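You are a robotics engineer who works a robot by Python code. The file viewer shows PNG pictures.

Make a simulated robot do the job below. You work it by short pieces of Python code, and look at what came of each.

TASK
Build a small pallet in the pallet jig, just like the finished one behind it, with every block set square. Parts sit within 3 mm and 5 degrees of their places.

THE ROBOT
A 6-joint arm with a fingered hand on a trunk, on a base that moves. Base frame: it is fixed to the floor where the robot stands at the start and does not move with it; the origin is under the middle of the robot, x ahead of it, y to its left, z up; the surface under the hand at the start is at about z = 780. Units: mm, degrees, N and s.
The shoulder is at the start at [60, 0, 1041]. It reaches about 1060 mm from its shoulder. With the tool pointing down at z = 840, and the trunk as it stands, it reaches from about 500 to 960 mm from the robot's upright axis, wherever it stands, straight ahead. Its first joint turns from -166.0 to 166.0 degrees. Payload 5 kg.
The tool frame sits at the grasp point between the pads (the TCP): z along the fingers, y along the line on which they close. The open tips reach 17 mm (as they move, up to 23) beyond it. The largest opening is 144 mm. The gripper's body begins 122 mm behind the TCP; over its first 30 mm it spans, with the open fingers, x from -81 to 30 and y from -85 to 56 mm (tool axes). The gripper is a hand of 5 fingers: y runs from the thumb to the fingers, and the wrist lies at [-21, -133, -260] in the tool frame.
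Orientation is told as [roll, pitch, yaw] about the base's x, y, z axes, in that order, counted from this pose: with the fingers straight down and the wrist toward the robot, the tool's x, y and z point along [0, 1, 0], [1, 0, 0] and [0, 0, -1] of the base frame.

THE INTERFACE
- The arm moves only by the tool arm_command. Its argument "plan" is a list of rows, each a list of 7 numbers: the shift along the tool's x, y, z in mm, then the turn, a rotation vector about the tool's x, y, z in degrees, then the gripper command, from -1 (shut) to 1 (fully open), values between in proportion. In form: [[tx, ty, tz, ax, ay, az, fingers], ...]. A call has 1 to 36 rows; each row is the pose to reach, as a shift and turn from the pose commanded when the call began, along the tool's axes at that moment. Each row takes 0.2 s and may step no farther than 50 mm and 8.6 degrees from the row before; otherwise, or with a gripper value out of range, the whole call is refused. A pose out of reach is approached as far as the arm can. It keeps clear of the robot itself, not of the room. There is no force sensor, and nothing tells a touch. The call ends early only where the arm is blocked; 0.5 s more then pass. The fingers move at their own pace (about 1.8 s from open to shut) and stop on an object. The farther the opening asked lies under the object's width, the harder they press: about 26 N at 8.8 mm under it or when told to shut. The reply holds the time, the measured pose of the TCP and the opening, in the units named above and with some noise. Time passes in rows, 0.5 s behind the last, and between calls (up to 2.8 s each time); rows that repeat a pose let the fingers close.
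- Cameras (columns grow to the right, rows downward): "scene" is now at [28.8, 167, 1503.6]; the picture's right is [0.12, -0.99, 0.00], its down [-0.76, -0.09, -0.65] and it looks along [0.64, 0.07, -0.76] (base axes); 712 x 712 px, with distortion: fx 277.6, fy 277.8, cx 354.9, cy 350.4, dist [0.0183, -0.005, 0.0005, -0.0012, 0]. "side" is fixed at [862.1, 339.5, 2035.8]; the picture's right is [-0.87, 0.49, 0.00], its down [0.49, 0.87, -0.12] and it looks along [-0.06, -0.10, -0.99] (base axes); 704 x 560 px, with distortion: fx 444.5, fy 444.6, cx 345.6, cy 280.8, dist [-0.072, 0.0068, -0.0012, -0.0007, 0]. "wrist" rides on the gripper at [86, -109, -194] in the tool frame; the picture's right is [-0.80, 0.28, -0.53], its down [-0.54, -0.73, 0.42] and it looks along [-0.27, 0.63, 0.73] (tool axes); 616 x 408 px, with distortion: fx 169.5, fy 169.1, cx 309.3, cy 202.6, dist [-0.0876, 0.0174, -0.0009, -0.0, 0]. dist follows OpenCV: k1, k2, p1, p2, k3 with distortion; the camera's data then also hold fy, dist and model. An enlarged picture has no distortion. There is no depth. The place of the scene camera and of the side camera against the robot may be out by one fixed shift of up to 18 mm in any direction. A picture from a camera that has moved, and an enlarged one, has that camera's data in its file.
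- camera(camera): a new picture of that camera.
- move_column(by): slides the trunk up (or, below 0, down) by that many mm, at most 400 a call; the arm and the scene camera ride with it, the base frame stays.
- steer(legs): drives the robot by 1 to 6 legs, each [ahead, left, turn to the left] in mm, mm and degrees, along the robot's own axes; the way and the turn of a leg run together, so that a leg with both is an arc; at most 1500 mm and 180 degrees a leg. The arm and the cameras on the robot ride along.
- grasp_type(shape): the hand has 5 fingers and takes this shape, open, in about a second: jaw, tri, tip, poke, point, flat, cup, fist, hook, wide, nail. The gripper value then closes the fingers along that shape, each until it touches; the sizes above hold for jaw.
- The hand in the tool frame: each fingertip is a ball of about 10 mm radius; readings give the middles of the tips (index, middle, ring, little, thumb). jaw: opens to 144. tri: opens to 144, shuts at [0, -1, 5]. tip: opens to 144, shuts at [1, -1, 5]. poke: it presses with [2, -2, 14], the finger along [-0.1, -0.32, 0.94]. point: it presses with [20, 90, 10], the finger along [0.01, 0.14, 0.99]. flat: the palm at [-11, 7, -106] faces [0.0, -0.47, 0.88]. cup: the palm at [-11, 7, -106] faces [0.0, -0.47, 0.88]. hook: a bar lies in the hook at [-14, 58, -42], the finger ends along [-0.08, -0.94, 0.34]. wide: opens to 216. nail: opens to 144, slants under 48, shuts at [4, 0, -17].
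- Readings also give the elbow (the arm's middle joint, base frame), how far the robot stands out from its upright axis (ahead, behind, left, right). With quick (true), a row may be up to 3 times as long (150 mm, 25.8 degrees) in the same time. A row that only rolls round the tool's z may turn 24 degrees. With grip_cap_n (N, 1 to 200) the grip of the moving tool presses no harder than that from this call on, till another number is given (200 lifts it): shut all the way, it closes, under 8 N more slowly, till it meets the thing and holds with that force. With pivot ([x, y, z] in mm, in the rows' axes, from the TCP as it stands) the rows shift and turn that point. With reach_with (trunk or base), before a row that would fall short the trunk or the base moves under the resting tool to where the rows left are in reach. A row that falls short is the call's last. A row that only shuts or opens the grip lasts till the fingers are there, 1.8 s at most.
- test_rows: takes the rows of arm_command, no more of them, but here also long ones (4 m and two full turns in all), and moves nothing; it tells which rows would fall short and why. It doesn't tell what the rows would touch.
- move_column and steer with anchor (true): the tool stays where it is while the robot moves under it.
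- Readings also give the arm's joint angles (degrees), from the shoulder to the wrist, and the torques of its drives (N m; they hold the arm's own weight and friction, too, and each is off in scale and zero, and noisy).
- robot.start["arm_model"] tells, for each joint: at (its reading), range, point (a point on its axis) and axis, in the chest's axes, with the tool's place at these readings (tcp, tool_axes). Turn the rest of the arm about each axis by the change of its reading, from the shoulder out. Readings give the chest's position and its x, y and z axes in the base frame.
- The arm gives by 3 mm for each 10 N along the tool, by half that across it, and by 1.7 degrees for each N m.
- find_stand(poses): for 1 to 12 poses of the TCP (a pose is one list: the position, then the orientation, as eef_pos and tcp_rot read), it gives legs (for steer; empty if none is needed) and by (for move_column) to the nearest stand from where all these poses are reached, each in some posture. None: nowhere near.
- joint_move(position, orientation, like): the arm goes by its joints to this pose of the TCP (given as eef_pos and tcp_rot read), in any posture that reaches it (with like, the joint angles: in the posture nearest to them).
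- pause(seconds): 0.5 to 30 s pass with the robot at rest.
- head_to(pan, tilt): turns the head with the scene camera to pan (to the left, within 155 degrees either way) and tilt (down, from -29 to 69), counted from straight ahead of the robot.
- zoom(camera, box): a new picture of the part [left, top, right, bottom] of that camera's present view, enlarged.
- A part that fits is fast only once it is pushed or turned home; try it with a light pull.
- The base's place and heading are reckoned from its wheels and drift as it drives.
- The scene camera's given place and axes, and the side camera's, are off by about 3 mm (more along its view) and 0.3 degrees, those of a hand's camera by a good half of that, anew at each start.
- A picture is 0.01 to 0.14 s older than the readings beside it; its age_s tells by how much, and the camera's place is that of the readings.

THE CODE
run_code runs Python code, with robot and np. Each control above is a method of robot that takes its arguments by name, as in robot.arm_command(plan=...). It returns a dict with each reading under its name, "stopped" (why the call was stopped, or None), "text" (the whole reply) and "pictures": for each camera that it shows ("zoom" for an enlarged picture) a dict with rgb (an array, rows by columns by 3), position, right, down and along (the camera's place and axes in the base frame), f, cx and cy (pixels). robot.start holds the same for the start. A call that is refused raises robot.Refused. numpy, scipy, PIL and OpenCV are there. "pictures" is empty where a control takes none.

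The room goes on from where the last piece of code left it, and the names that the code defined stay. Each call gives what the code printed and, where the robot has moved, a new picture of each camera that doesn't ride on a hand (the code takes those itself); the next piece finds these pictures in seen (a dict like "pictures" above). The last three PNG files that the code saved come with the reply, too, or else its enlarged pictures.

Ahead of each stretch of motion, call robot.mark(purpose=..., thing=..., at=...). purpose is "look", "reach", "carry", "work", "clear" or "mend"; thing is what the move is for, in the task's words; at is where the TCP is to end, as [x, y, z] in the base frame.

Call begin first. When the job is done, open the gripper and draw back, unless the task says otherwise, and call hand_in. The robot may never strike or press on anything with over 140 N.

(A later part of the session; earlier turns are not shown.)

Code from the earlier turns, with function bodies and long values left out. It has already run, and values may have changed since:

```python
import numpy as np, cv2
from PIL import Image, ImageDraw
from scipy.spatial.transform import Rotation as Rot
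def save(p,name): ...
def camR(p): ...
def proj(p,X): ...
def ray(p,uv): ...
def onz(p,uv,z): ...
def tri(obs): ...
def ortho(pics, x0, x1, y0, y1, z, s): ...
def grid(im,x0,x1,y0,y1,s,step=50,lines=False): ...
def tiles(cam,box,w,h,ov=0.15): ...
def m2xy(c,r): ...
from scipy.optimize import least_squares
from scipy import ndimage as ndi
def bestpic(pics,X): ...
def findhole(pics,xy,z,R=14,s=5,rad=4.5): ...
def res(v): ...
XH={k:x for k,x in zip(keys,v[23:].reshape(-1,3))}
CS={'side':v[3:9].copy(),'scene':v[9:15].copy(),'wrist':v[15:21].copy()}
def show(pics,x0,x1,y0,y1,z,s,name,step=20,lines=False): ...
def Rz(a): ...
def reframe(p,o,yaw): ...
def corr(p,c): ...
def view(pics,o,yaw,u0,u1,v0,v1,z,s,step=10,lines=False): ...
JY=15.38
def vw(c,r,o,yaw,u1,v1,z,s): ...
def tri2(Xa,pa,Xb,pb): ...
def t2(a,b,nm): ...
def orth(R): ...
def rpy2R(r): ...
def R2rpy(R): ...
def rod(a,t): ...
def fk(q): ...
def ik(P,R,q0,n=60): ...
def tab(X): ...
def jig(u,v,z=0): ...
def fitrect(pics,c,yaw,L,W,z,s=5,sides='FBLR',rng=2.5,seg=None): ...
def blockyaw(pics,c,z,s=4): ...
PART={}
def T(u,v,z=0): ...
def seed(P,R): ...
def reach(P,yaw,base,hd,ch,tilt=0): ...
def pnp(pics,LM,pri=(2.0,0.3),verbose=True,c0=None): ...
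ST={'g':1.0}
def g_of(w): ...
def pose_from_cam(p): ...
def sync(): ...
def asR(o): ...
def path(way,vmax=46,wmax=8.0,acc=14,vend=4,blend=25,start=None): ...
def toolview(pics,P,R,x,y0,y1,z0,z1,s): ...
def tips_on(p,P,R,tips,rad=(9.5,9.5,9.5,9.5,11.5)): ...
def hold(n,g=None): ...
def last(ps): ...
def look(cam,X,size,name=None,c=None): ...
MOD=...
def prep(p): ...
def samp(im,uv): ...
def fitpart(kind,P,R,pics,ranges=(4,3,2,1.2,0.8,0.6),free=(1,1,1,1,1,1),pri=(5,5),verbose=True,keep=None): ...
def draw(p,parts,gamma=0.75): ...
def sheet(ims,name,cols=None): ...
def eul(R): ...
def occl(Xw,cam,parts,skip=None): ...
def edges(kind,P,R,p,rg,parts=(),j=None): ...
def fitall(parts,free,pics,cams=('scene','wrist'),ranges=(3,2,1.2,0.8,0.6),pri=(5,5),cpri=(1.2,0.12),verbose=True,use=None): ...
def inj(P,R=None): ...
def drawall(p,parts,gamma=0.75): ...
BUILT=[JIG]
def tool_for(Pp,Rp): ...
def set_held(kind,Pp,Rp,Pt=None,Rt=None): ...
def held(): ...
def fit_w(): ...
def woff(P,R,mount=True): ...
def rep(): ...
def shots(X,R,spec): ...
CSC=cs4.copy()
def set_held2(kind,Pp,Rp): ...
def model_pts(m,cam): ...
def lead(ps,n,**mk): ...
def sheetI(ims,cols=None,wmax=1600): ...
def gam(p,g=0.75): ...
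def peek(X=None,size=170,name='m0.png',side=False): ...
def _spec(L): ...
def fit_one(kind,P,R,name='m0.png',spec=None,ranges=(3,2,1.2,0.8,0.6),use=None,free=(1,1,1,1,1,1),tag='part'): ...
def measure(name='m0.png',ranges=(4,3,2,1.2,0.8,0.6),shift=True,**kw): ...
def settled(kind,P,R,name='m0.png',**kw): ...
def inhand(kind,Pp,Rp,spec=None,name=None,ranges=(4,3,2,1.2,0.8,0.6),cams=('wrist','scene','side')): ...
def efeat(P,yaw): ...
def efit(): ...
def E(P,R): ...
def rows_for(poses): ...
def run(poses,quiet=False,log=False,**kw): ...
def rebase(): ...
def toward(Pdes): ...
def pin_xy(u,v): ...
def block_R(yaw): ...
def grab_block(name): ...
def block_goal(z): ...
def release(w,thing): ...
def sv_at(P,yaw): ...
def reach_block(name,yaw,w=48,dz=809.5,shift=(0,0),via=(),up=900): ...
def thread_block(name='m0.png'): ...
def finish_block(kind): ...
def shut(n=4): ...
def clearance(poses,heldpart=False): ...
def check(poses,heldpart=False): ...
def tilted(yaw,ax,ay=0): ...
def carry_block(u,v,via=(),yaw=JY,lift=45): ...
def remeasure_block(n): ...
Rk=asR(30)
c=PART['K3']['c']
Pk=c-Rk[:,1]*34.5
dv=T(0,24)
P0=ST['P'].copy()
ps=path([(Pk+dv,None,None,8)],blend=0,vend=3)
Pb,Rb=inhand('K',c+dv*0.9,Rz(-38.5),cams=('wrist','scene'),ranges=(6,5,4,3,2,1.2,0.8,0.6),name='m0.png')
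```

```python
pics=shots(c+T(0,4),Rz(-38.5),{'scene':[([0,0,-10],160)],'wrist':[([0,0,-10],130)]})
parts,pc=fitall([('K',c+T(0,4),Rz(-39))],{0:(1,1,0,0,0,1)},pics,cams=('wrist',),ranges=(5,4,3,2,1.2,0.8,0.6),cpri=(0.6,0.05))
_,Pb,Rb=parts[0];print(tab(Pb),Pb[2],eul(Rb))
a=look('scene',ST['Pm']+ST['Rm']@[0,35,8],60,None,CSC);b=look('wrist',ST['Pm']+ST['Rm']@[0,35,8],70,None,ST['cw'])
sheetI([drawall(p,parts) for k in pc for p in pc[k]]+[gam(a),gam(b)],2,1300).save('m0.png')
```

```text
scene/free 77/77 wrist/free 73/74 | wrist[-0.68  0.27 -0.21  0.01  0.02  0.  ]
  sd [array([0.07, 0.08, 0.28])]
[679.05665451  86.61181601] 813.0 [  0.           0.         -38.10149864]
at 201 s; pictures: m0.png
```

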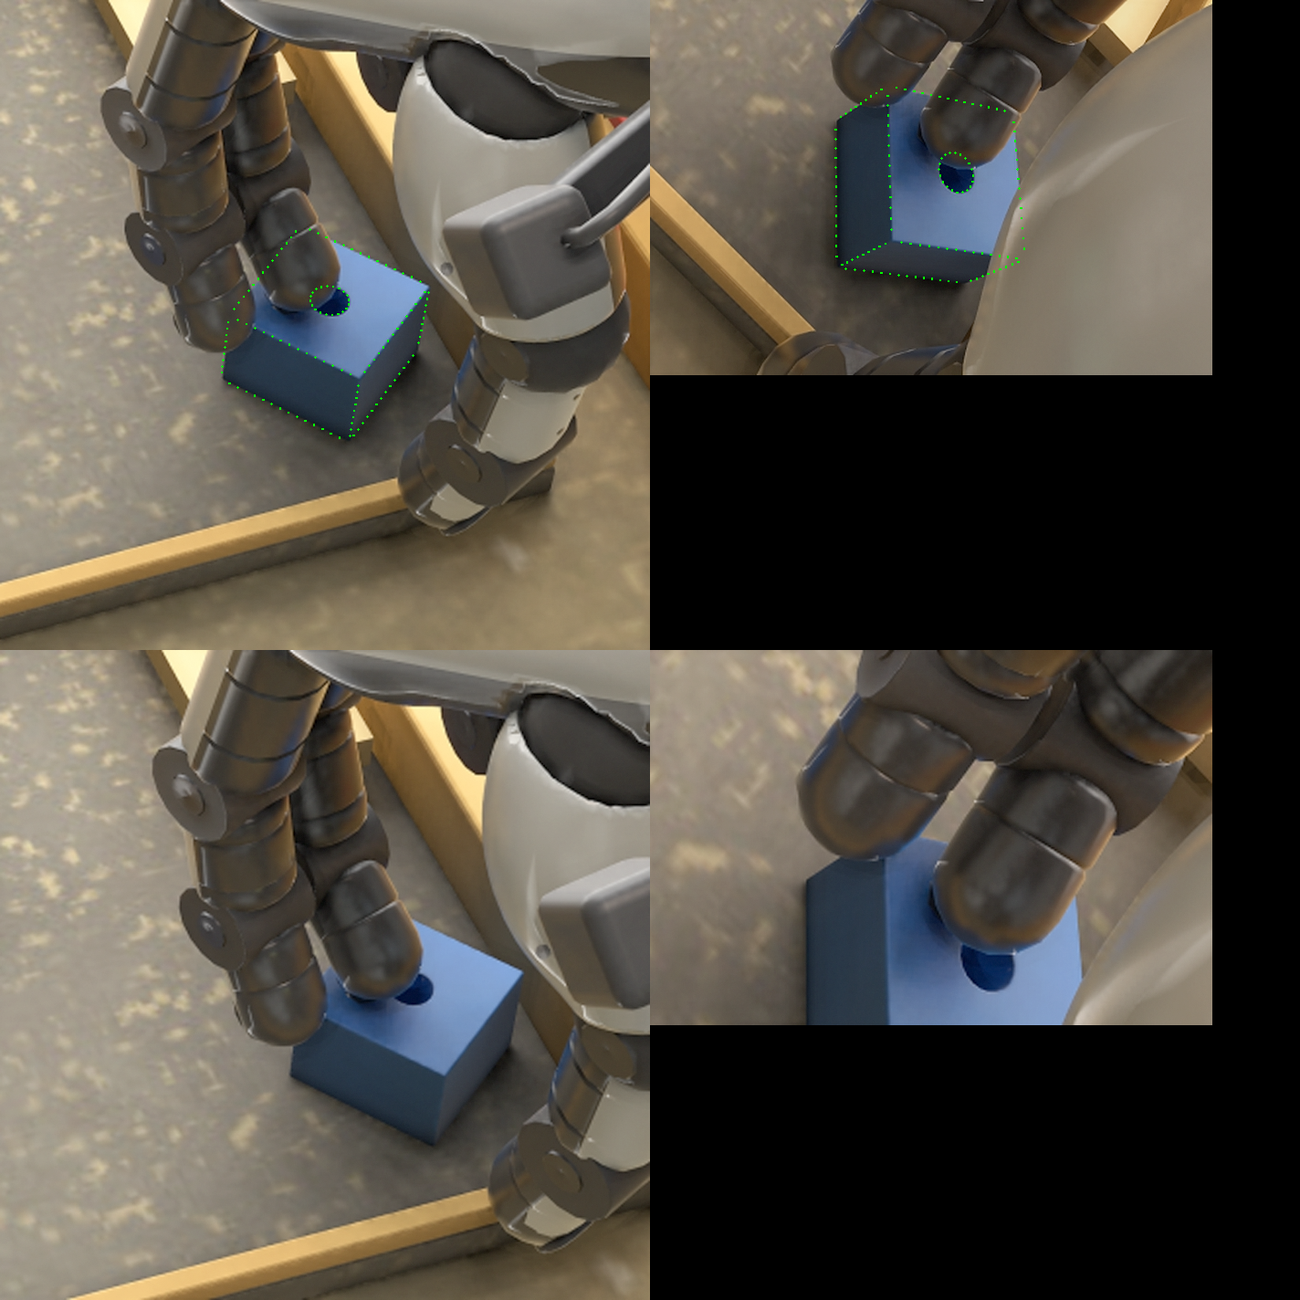

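```python
PART['K3']=dict(c=Pb.copy(),yaw=-38.1)
Rk=asR(45.5);Pg=Pb+Rk[:,1]*3.5+Rk[:,0]*3.0;Pg[2]=811.5
robot.mark(purpose='reach',thing='blue block',at=list(map(float,Pg)))
ps=path([(ST['P']+[0,0,14],None,None),(Pg+[0,0,30],Rk,None,16),(Pg,None,None,9)],blend=4,vend=3)
assert check(ps);run(ps)
peek(size=130)
```

```text
clear 218 rows 11 min sv 77 max dq 2.6 err 0.0 q [  34.   16.  118.   40.   50. -118.]
t 204.0 P [639.  255.6 811.6] rpy [ 0.35  0.19 45.47] | err [1.2 1.5 0.1] [ 0.11  0.38 -0.04] | w 49.4 [[12.9, 34.0, 6.2], [-12.5, 34.5, 5.3], [-0.6, -36.3, 3.7]]
at 204 s; pictures: scene, side, m0.png
```

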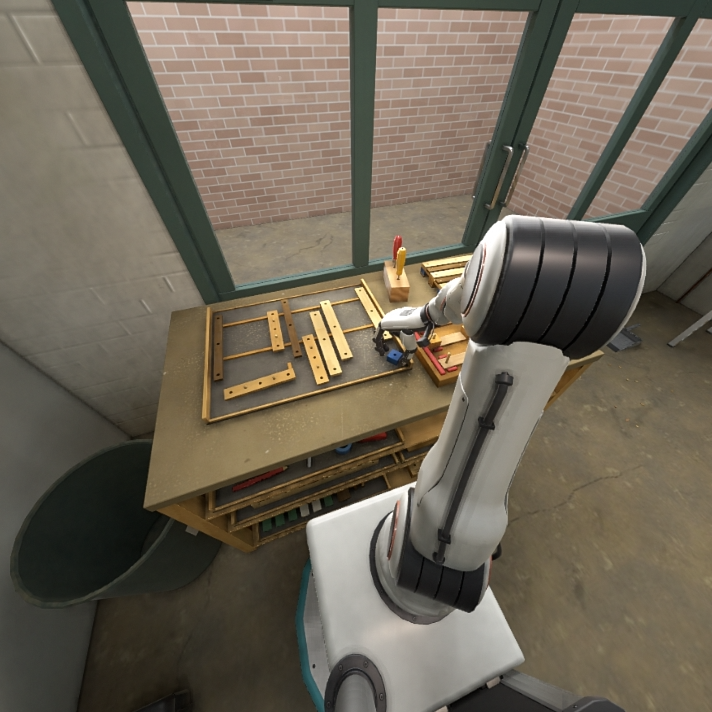

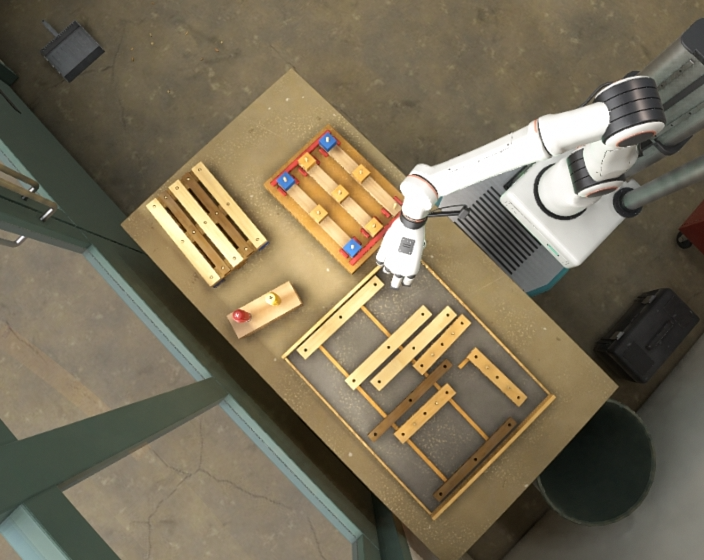

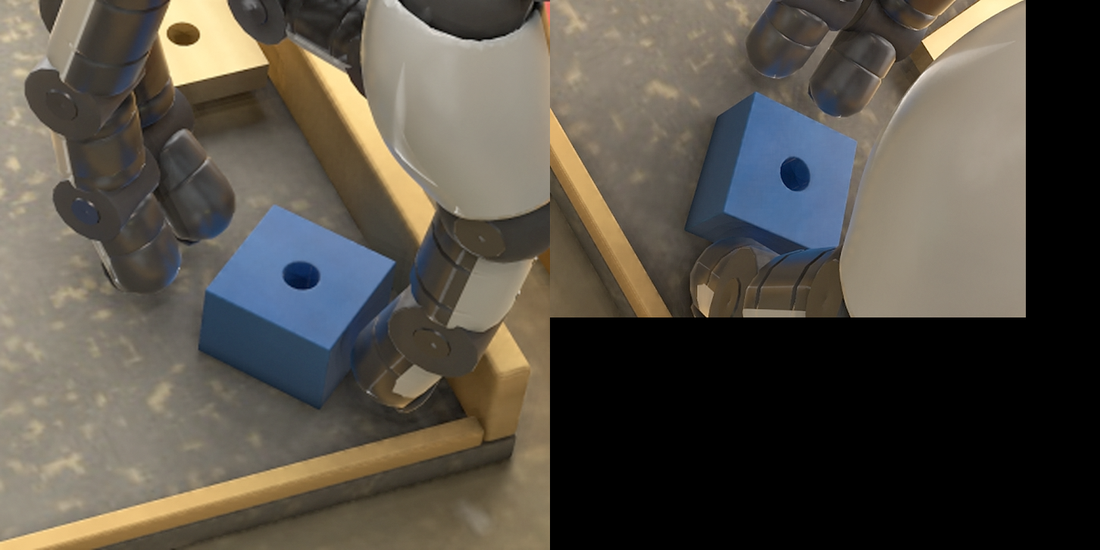

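```python
shut()
Pb,Rb=inhand('K',PART['K3']['c']+ST['R'][:,1]*3,Rz(-41),cams=('wrist','scene'),ranges=(5,4,3,2,1.2,0.8,0.6),name='m1.png');set_held2('K',Pb,Rb)
carry_block(-82,132,lift=95)
if thread_block():finish_block('K')
```

```text
t 206.6 P [638.4 254.3 811.7] rpy [ 0.27  0.13 45.43] | err [0.6 0.3 0.2] [ 0.1   0.29 -0.07] | w 30.7 [[13.0, 23.8, 5.4], [-11.5, 24.4, 4.8], [1.0, -28.0, 4.8]]
wrist/free 99/101 scene/free 111/112 | wrist[-0.2  -0.58 -0.39 -0.02  0.01 -0.01]
  sd [array([0.46, 0.23, 0.56, 0.32, 0.23, 0.24])]
  in tool [-3.84 -2.73 -0.52] rot [0.01 0.1  2.15]
clear 221 rows 11 min sv 88 max dq 4.6 err 0.0 q [ 49.   1. 122.  33.  46. -93.]
t 209.3 P [585.1 112.2 897.9] rpy [-0.45  0.08 13.02] | err [-2.   0.8  0.9] [-0.12  0.18 -0.27] | w 29.9 [[13.7, 22.5, 5.8], [-11.5, 24.4, 4.8], [1.0, -28.0, 4.8]]
scene/fix 398/520 scene/free 90/95 wrist/fix 81/90 wrist/free 82/86 | scene[ 0.92 -0.14 -0.37  0.07 -0.02 -0.05] wrist[ 1.25 -0.23 -0.7  -0.03 -0.03 -0.  ]
  sd [array([0.25, 0.28, 0.4 , 0.33, 0.26, 0.23])]
   held in jig [-81.03 133.42 897.45] [ -0.61  -1.66 -91.17]
t 211.7 P [586.8 108.6 851.2] rpy [ 1.32 -0.51 14.37] | err [ 0.4 -1.7  0.4] [-0.02  0.2  -0.1 ] | w 29.9 [[13.7, 22.5, 5.8], [-11.5, 24.4, 4.8], [1.0, -28.0, 4.8]]
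scene/fix 230/293 scene/free 58/68 side/free 2/11 wrist/fix 47/60 wrist/free 50/51 | scene[ 1.09 -0.24 -0.53  0.07 -0.02 -0.05] wrist[-0.19  0.82 -0.85  0.03  0.03  0.01]
  sd [array([0.17, 0.2 , 0.3 , 0.42, 0.36, 0.29])]
   held in jig [-81.26 130.8  849.6 ] [  0.15  -0.47 -89.75]
t 213.4 P [586.8 108.5 851.6] rpy [ 1.24 -0.55 14.36] | err [ 0.5 -1.8  0.8] [-0.09  0.15 -0.11] | w 48.7 [[12.2, 35.3, 5.7], [-12.6, 34.3, 5.7], [0.3, -36.6, 4.0]]
scene/fix 244/308 scene/free 70/76 side/free 7/7 wrist/fix 58/60 wrist/free 61/61 | scene[ 0.46  0.04 -0.02  0.02  0.03  0.07] wrist[-0.08  1.22 -1.63  0.05  0.06  0.01]
  sd [array([0.17, 0.2 , 0.3 , 0.32, 0.33, 0.28])]
   placed in jig [-81.33 131.78 849.61] [ -0.2   -0.03 -89.86]
at 213 s; pictures: scene, side, m1.png, m0.png
```

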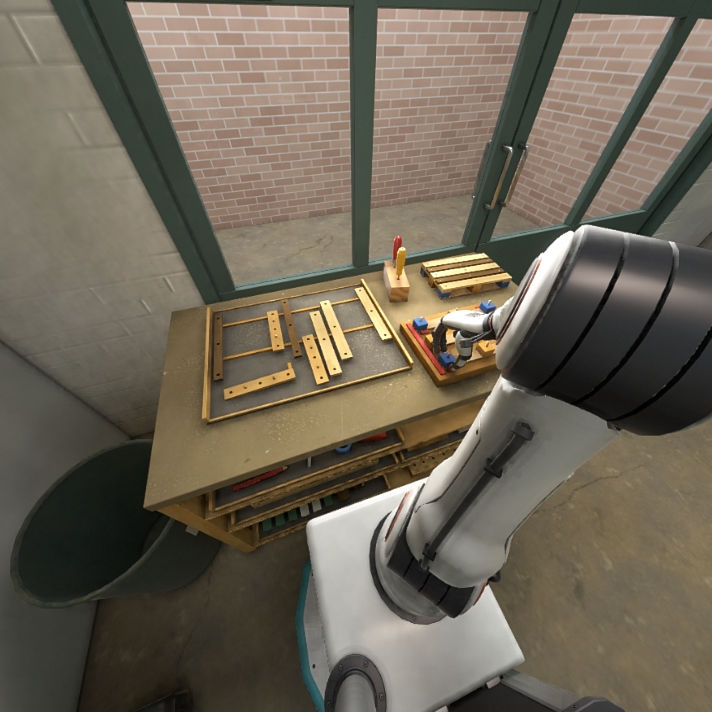

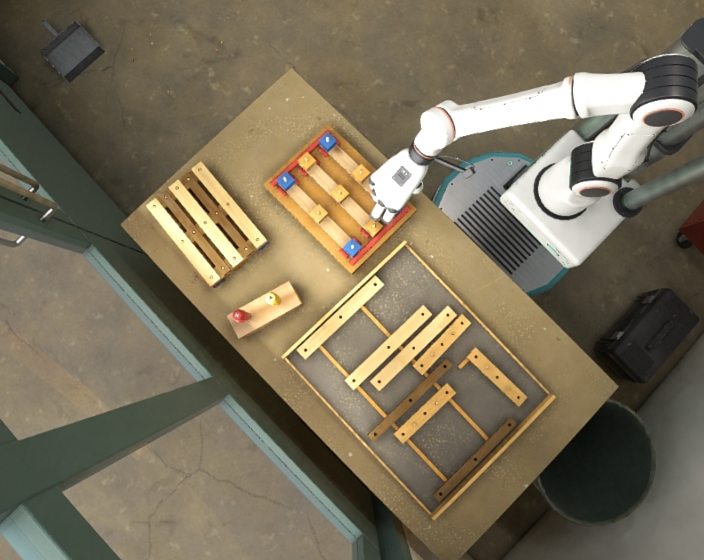

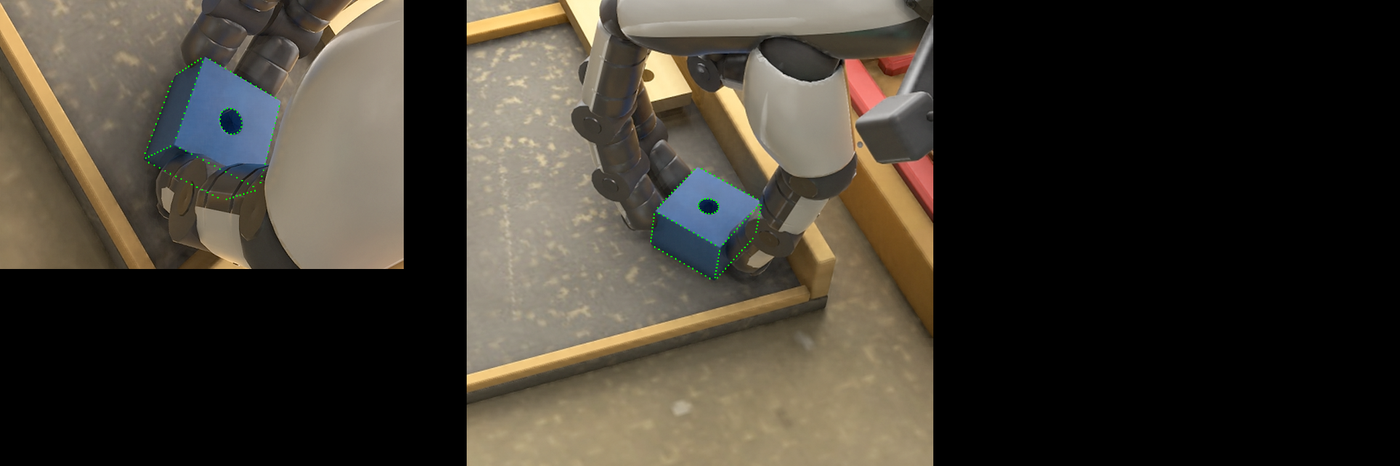

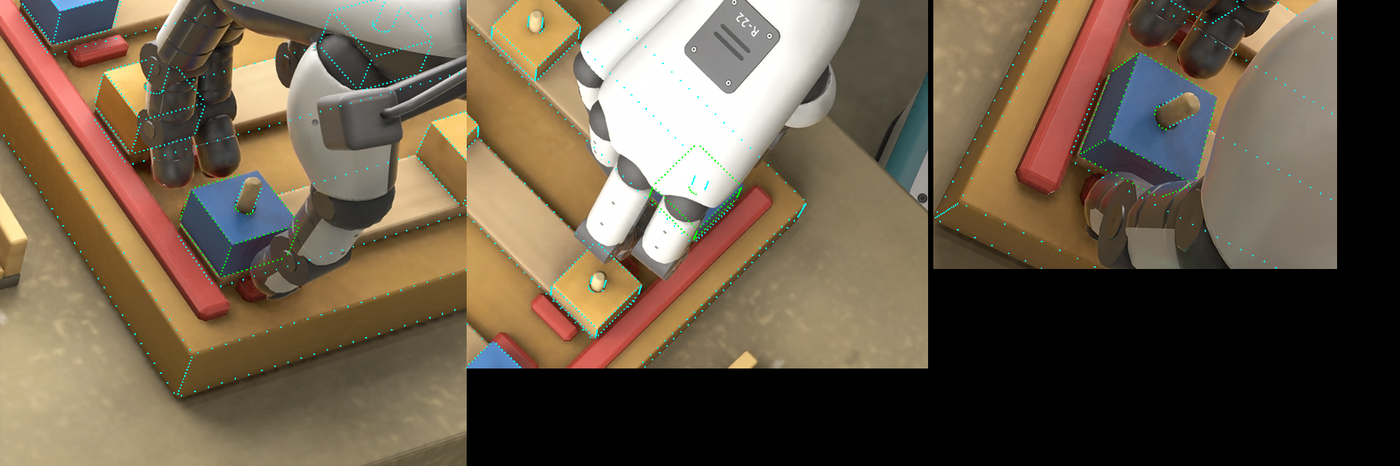

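```python
def board_pose(n,z=None):
    """pose of a board in the tray from its holes in the side camera"""
    X=[]
    for i in range(3):
        p=[look('side',XH[(n,i)],130,None,CS['side'])];h=findhole(p,XH[(n,i)][:2],XH[(n,i)][2],R=14);X.append(h['X'] if h['rms']<0.25 else XH[(n,i)]*np.nan)
    X=np.array(X);print(n,'moved',np.round([tab(X[i]-XH[(n,i)]) for i in range(3)],1).tolist())
    for i in range(3):
        if np.isfinite(X[i,0]):XH[(n,i)]=X[i]
    d=XH[(n,0)]-XH[(n,2)];yaw=np.degrees(np.arctan2(d[1],d[0]));pit=-np.degrees(np.arcsin(d[2]/np.linalg.norm(d)))
    return (XH[(n,0)]+XH[(n,2)])/2,Rot.from_euler('xyz',[0,pit,yaw],degrees=True).as_matrix()
Pc,Rc=board_pose('C3');print(Pc,eul(Rc))
Pg=Pc+Rc@[-58,0,0];Pg[2]=805.3;yg=eul(Rc)[2]-90;print(tab(Pg),yg)
robot.mark(purpose='reach',thing='cross board',at=list(map(float,Pg)))
P0=ST['P'].copy();P0[2]=910
ps=path([(P0,None,None),(T(740,150,925),yg,g_of(45)),(Pg+[0,-10,90],None,None),(Pg+[0,0,30],None,None),(Pg+[0,0,6],None,None,14),(Pg,None,None,4)],blend=18,vend=2)
assert check(ps);run(ps);print(ST['r']['joint torques'],tab(ST['Pm']))
peek(size=150)
```

```text
C3 moved [[-0.1, 0.1], [0.1, 0.1], [0.0, 0.1]]
[566.6166886  653.74668472 801.91072102] [  0.           2.21172038 107.07403435]
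[711.8151706  438.13554993] 17.07403434835713
clear 235 rows 20 min sv 30 max dq 15.5 err 0.0 q [-22.  10. 126. -60.  16.  66.]
t 217.8 P [584.9 598.5 806.6] rpy [ 0.05 -0.06 16.56] | err [1.3 0.1 1.3] [ 0.07 -0.05 -0.52] | w 46.2 [[12.6, 32.8, 5.6], [-13.0, 33.0, 5.7], [-0.1, -34.1, 4.2]]
[-0.57, -21.37, 0.81, -13.3, -0.36, -0.63, 0.05] [713.06515689 437.94363633]
at 218 s; pictures: scene, side, m0.png
```

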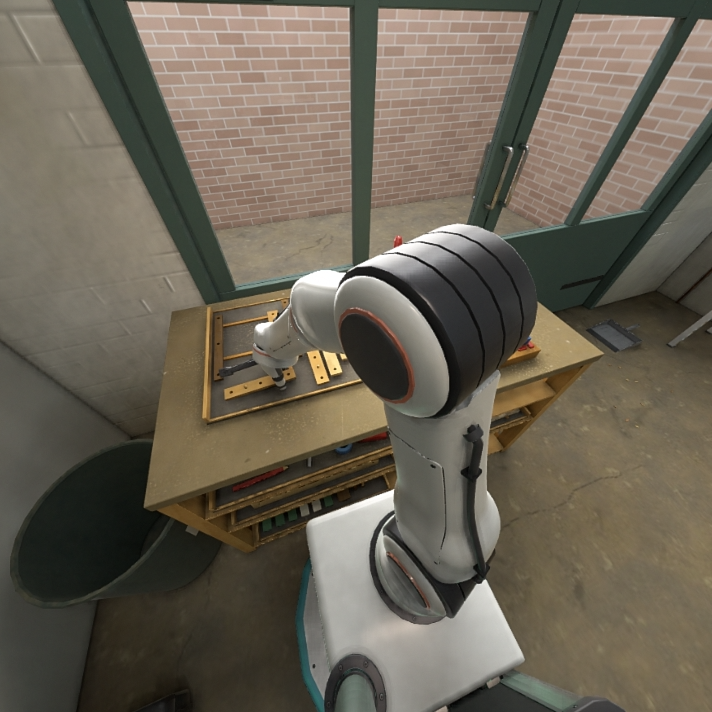

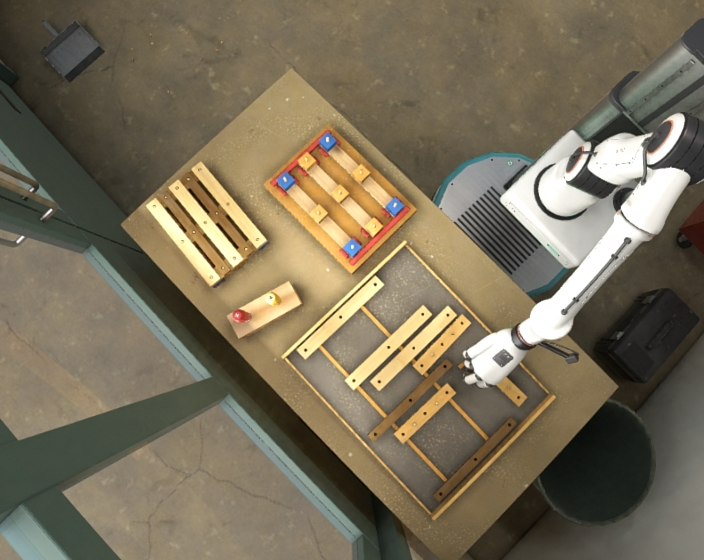

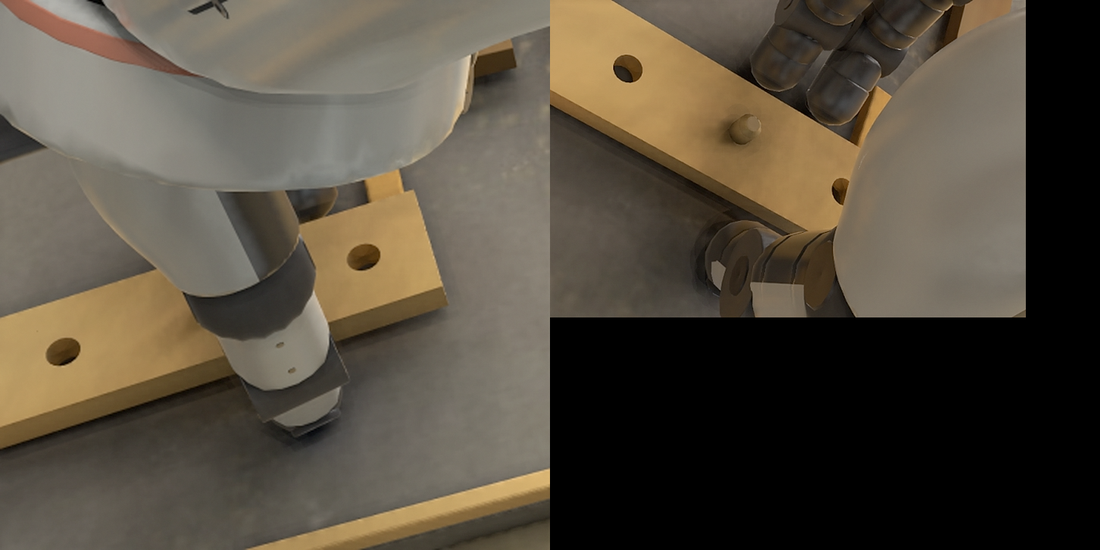

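```python
P=ST['P']+[-0.8,0,-0.6]
run([(P,ST['R'],ST['g'])]+[(P,ST['R'],-1.0)]*4)
Pb,Rb=inhand('C',Pc,Rc,cams=('wrist','scene','side'))
robot.mark(purpose='carry',thing='cross board',at=list(map(float,jig(-58,-132,863))))
ps=path([(ST['P']+[0,0,18],None,None,8)],blend=0);run(ps)
Pb,Rb=inhand('C',Pb+[0,0,17],Rb,name='m0.png');print(eul(Rb))
```

```text
t 219.3 P [584.1 598.5 805.5] rpy [-0.13  0.08 16.78] | err [1.3 0.2 0.8] [-0.15  0.04 -0.29] | w 30.8 [[12.5, 23.2, 5.1], [-11.7, 23.1, 5.9], [-0.4, -27.9, 3.5]]
wrist/free 195/196 scene/free 267/272 side/free 134/148 | wrist[-0.97 -0.3   0.38  0.02  0.03 -0.03]
  sd [array([0.03, 0.06, 0.09, 0.16, 0.07, 0.05])]
  in tool [57.85 -4.62  3.39] rot [-0.23  2.06  0.3 ]
t 220.6 P [583.7 598.1 822.1] rpy [-0.09  0.08 16.64] | err [ 0.9 -0.3 -0.6] [-0.1   0.05 -0.43] | w 29.2 [[12.8, 23.4, 6.3], [-12.5, 23.5, 5.3], [-0.4, -27.9, 3.5]]
wrist/free 198/200 scene/free 266/274 side/free 122/143 | wrist[ 0.01 -0.03  0.45 -0.03 -0.01  0.04]
  sd [array([0.03, 0.06, 0.09, 0.15, 0.07, 0.05])]
  in tool [57.55 -3.25  4.21] rot [-0.36  3.14  0.18]
[ -0.28587898   3.22402437 106.8283402 ]
at 221 s; pictures: scene, side, m0.png
```

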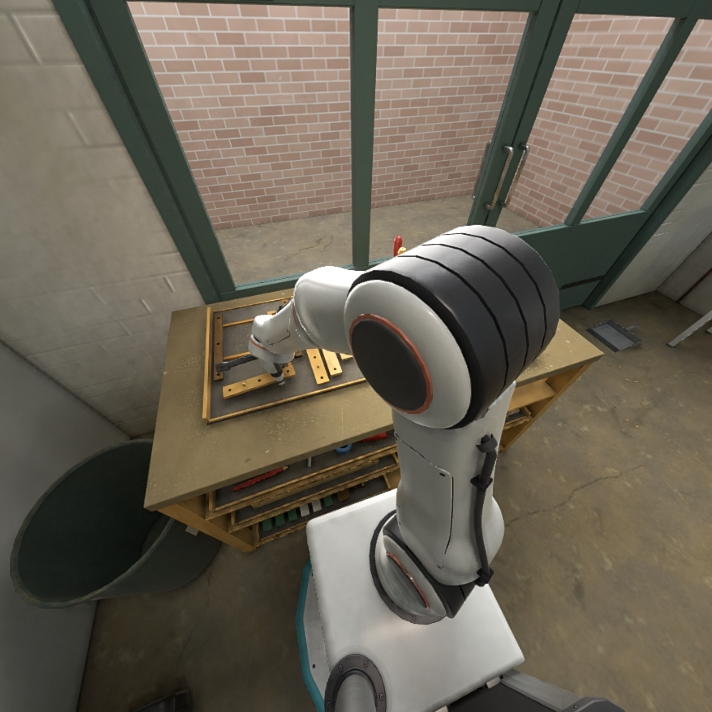

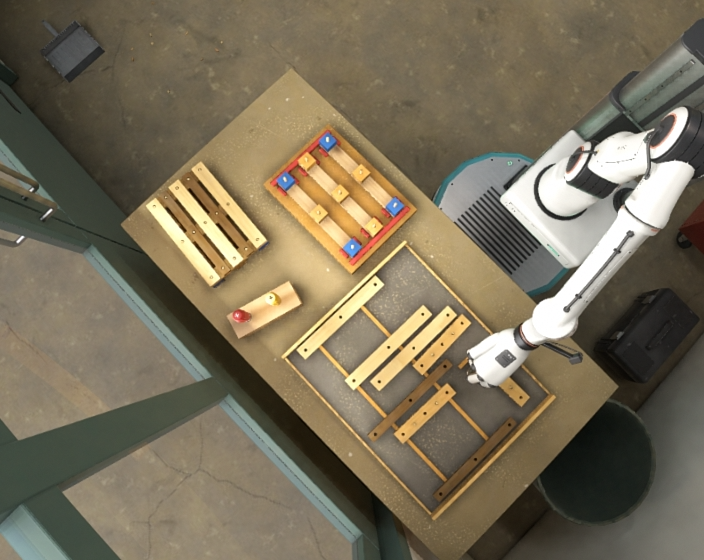

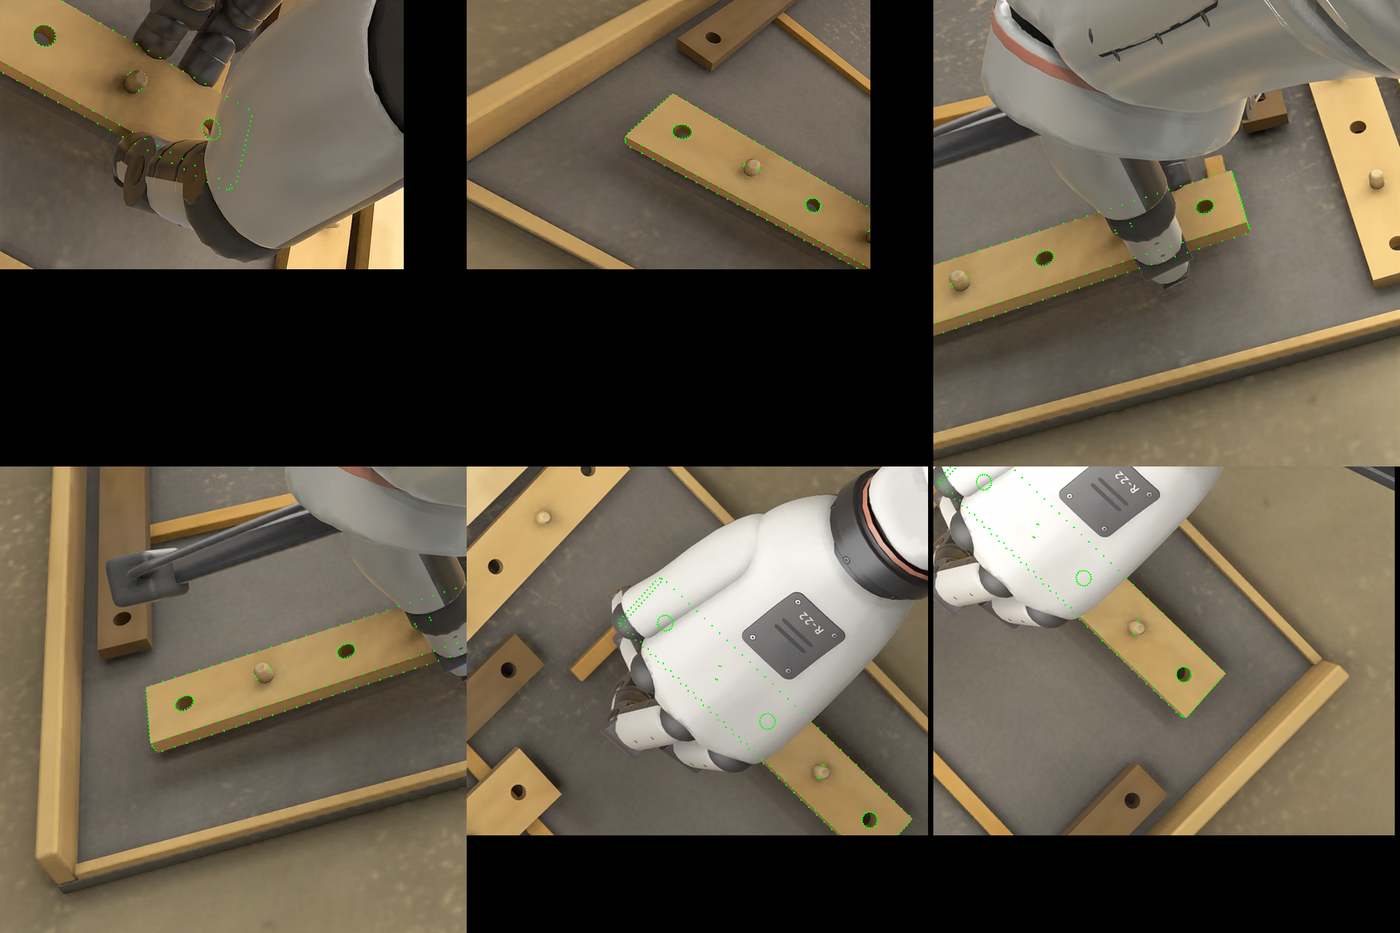

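```python
def refit_built(idx=None,cams=('side',),verbose=True):
    global BUILT
    sp={'side':[([u,v,0],190) for u in(-50,50) for v in(-110,0,110)],'scene':[([0,v,0],260) for v in(-100,100)]}
    pics=shots(jig(0,0,850),Rz(JY),{c:sp[c] for c in cams})
    idx=idx or [i for i,p in enumerate(BUILT) if p[0]!='J']
    parts,pc=fitall(BUILT,{i:(1,1,0,0,0,1) for i in idx},pics,ranges=(1.5,1.0,0.7),pri=(1.5,2),cpri=(1,0.07))
    BUILT=parts;ST['pc']=pc
    if verbose:
        for i in idx:q,e=inj(*parts[i][1:]);print(i,parts[i][0],q.round(2),round((e[2]+45)%90-45,2),end=' | ')
        print()
    return pc
def level(p,z): return (p[0],np.array([p[1][0],p[1][1],z]),Rz(eul(p[2])[2]))
BUILT=[p if p[0]=='J' else level(p,826.8 if p[0]=='B' else 850.8) for p in BUILT];ZB=826.8
refit_built()
def pin_tips():
    pc=ST['pc']['side'];out={}
    for u in(82,0,-82):
        for v in(132,0,-132):out[(u,v)]=inj(pin_xy(u,v))[:2]
    return out
print({k:(v-k).round(2).tolist() for k,v in pin_tips().items()})
def line_goal(pts,z,flip=False):
    pts=np.array(pts);c=pts.mean(0);d=pts[-1]-pts[0];return np.array([c[0],c[1],z]),Rz(np.degrees(np.arctan2(d[1],d[0]))+180*flip)
def cross_goal(v,z,flip=False): return line_goal([pin_xy(u,v) for u in(-82,0,82)],z,flip)
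set_held2('C',Pb,Rb)
Pt,Rt=tool_for(*cross_goal(-132,882));print(Pt,R2rpy(Rt))
ps=path([(ST['P']+[5,-5,50],R2rpy(ST['R'])[2]-5,None),(T(700,130,915),-40,None),(Pt+[0,0,32],Rt,None),(Pt,Rt,None,12)],blend=25,vmax=42,wmax=7.5,acc=12)
assert check(ps,True);run(ps,log=True)
Pb,Rb=measure()
```

```text
side/free 1844/2033 | 
1 B [ 81.6    0.61 826.8 ] -0.1 | 2 B [ -0.22  -0.13 826.8 ] 0.03 | 3 K [  81.07 -131.25  850.8 ] 0.37 | 4 K [ 82.23 132.31 850.8 ] 1.23 | 5 N [ 80.99   0.42 850.8 ] 0.13 | 6 B [-82.28   0.16 826.8 ] 0.0 | 7 N [  -0.24 -130.57  850.8 ] -0.18 | 8 N [  0.21   1.29 850.8 ] 0.64 | 9 N [ -0.08 132.37 850.8 ] 0.66 | 10 N [-83.04   0.57 850.8 ] 0.48 | 11 K [ -82.15 -131.67  850.8 ] 0.48 | 12 K [-82.42 131.97 850.8 ] 0.87 | 
{(82, 132): [-0.16, 0.61], (82, 0): [-0.4, 0.61], (82, -132): [-0.64, 0.61], (0, 132): [-0.28, -0.13], (0, 0): [-0.22, -0.13], (0, -132): [-0.15, -0.13], (-82, 132): [-0.29, 0.16], (-82, 0): [-0.28, 0.16], (-82, -132): [-0.27, 0.16]}
[ 678.98975172 -144.40421811  883.03518309] [  3.22521876   0.27205853 -74.21437576]
clear 127 rows 25 min sv 38 max dq 4.9 err 0.0 q [ 48.  27.  90. -46.  43.  53.]
t 226.7 P [ 677.5 -144.2  882.9] rpy [  3.1    0.47 -74.24] | err [-1.5  0.3 -0.2] [ 0.15  0.17 -0.03] | w 29.2 [[12.8, 23.4, 6.3], [-11.6, 22.5, 4.5], [-0.4, -27.9, 3.5]]
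scene/fix 514/597 scene/free 145/152 side/free 229/243 wrist/fix 119/165 wrist/free 191/191 | scene[-1.2  -0.37  0.58  0.08 -0.04  0.04] wrist[ 0.21  0.18 -1.33  0.07  0.06  0.  ]
  sd [array([0.04, 0.06, 0.14, 0.15, 0.1 , 0.05])]
   held in jig [  -0.98 -130.44  879.72] [ 0.74 -0.14  0.92]
at 227 s; pictures: scene, side, m0.png
```

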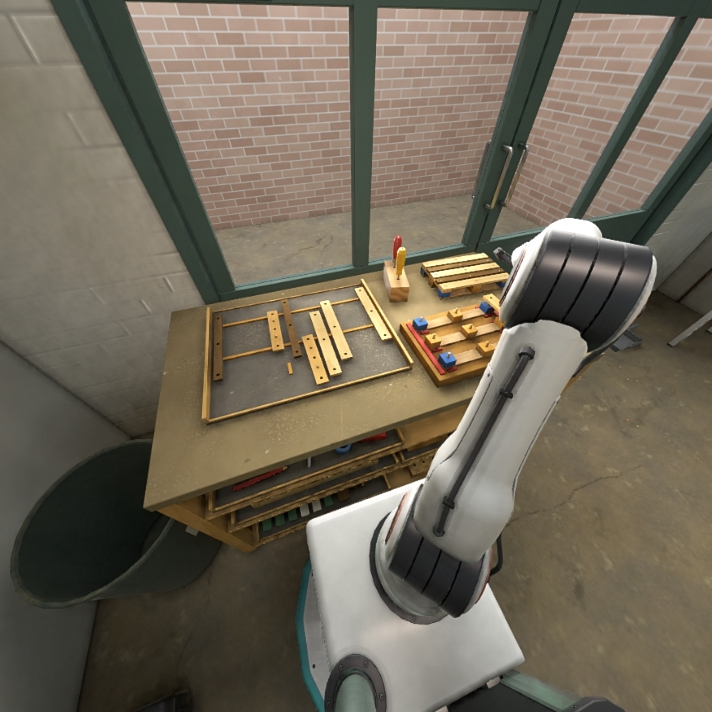

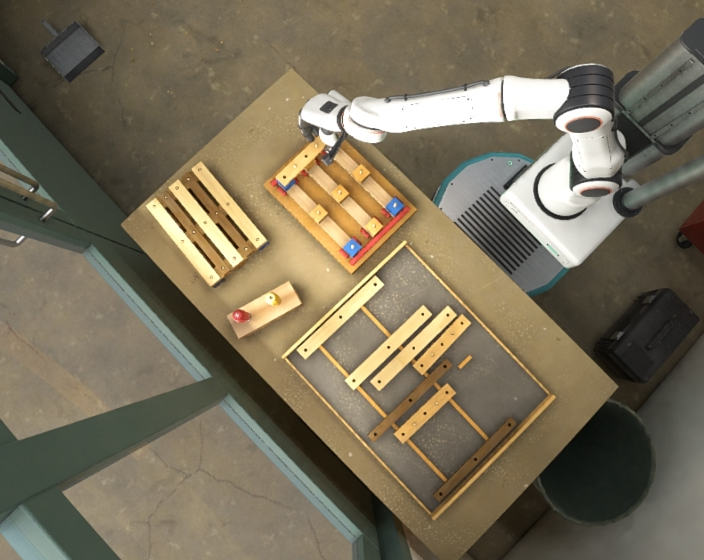

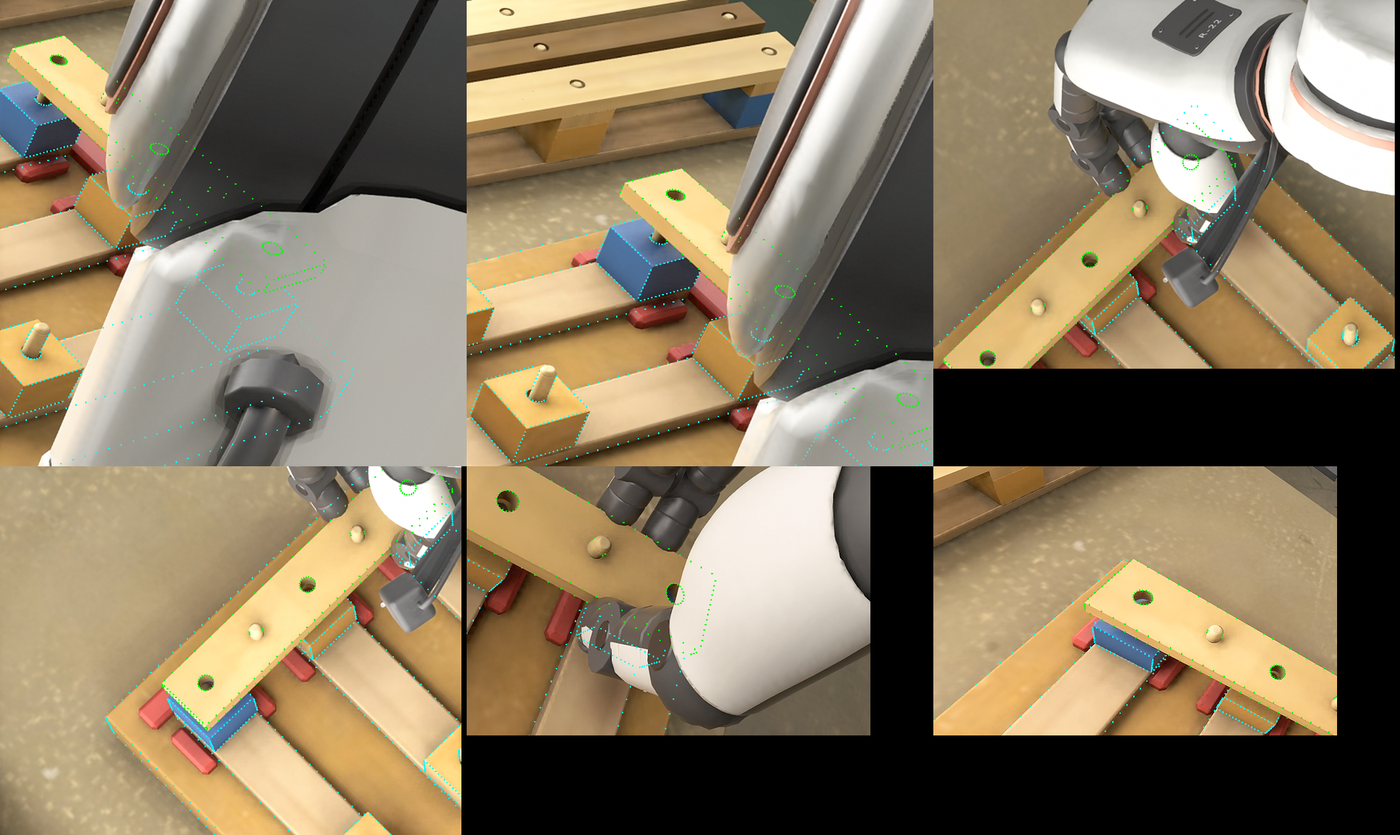

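```python
_mp1=model_pts
def model_pts(m,cam):
    X,Tn,I,w=_mp1(m,cam);out=[]
    for h in m['pins']:
        v=cam-np.array([h,0,m['ph']]);th=np.degrees(np.arctan2(np.hypot(v[0],v[1]),v[2]));f=-np.array([v[0],v[1],0]);f/=np.linalg.norm(f);s=np.array([-f[1],f[0],0])
        o=np.array([h,0,m['ph']-2.3])
        for t in np.radians(np.linspace(-90,90,19)):
            if np.tan(np.radians(th))*np.cos(t)>0.5:continue
            d=f*np.cos(t)+s*np.sin(t);out.append((o+4*d,s*np.cos(t)-f*np.sin(t),o+2*d,1.0))
    if not out:return X,Tn,I,w
    a=[np.array(k) for k in zip(*out)];return np.vstack([X,a[0]]),np.vstack([Tn,a[1]]),np.vstack([I,a[2]]),np.r_[w,a[3]]
def tipfit(X,z,pics=None):
    p=look('side',[X[0],X[1],z],90,None,CS['side']);z=z-2.3;s=10;R=9
    im=ortho([p],X[0]-R,X[0]+R,X[1]-R,X[1]+R,z,s).astype(float);im=[ndi.gaussian_filter(np.log(im[...,k]+25),2.5) for k in range(3)]
    f=np.array(X[:2])-p['position'][:2];a0=np.arctan2(f[1],f[0]);c=np.array(X[:2],float)
    for it in range(3):
        P=[]
        for a in a0+np.radians(np.linspace(-100,100,41)):
            t=np.arange(2.9,5.3,0.05);Q=c+t[:,None]*[np.cos(a),np.sin(a)]
            g=np.sqrt(sum(np.gradient(ndi.map_coordinates(k,[(X[0]+R-Q[:,0])*s,(X[1]+R-Q[:,1])*s],order=1))**2 for k in im));P.append(Q[g.argmax()])
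        P=np.array(P);r=least_squares(lambda q:np.linalg.norm(P-q,axis=1)-4.0,c,loss='cauchy',f_scale=0.15);c=r.x
    return c,float(np.median(np.abs(r.fun)))
for u in(82,0,-82):
    for v in(132,0):
        c,e=tipfit(pin_xy(u,v),868.6);print(u,v,(inj([*c,0])[:2]-[u,v]).round(2),round(e,2))
Image.new('RGB',(8,8)).save('m0.png')
```

```text
82 132 [-0.57  0.34] 0.0
82 0 [-0.07  1.29] 0.14
0 132 [0.37 0.82] 0.15
0 0 [0.4 1.1] 0.12
-82 132 [-0.45  0.18] 0.01
-82 0 [0.31 0.81] 0.09
at 227 s; pictures: m0.png
```

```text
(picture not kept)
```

```python
BUILT[1]=('B',jig(81.5,0.35,ZB),Rz(JY-90.03));BUILT[2]=('B',jig(-0.3,0.35,ZB),Rz(JY-90));BUILT[6]=('B',jig(-82.35,0.17,ZB),Rz(JY+90))
def hole_err(kind,P,R,pts):
    h=MOD[kind]['holes'];H=np.array([P+R@[s,0,-9] for s in h]);pts=np.array(pts)
    if np.linalg.norm(H[0,:2]-pts[0,:2])>50:H=H[::-1]
    e=np.array([inj(a)-inj(b) for a,b in zip(H,pts)]);e[:,2]=H[:,2];print('   holes - pins',e.round(1).tolist());return np.linalg.norm(e[:,:2],axis=1).max()
def go_goal(goal,v=3):
    Pt,Rt=tool_for(*goal);run(path([(Pt,Rt,None,v)],blend=0,vend=2))
pts=[pin_xy(u,-132) for u in(-82,0,82)]
go_goal(cross_goal(-132,878.6));Pb,Rb=measure(name=None,shift=False,ranges=(2.5,2,1.2,0.8,0.6));e=hole_err('C',Pb,Rb,pts)
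if e<1.3:
    Pt,Rt=tool_for(*cross_goal(-132,860.5));run(path([(Pt+[0,0,12],Rt,None,3),(Pt,Rt,None,6)],blend=0,vend=2))
    Pb,Rb=measure(shift=False);hole_err('C',Pb,Rb,pts)
```

```text
t 227.5 P [ 678.7 -145.1  882.7] rpy [  3.09  -0.48 -75.24] | err [-0.1 -0.6  0.7] [-0.01 -0.   -0.16] | w 28.9 [[12.8, 23.4, 6.3], [-11.6, 22.5, 4.5], [1.2, -28.3, 4.1]]
scene/fix 512/597 scene/free 137/151 side/free 274/315 wrist/fix 179/180 wrist/free 212/218 | scene[-0.65 -0.6   0.42  0.06 -0.01  0.05] wrist[-0.95  0.58 -1.64  0.08  0.12  0.03]
  sd [array([0.03, 0.06, 0.13, 0.15, 0.09, 0.04])]
   held in jig [  -0.78 -132.93  879.34] [ 0.06 -0.2  -1.  ]
   holes - pins [[-0.4, 0.3, 870.1], [-0.4, -1.3, 870.3], [-0.2, -2.7, 870.6]]
at 228 s; pictures: scene, side, 1051_zoom.png, 1053_zoom.png, 1055_zoom.png
```

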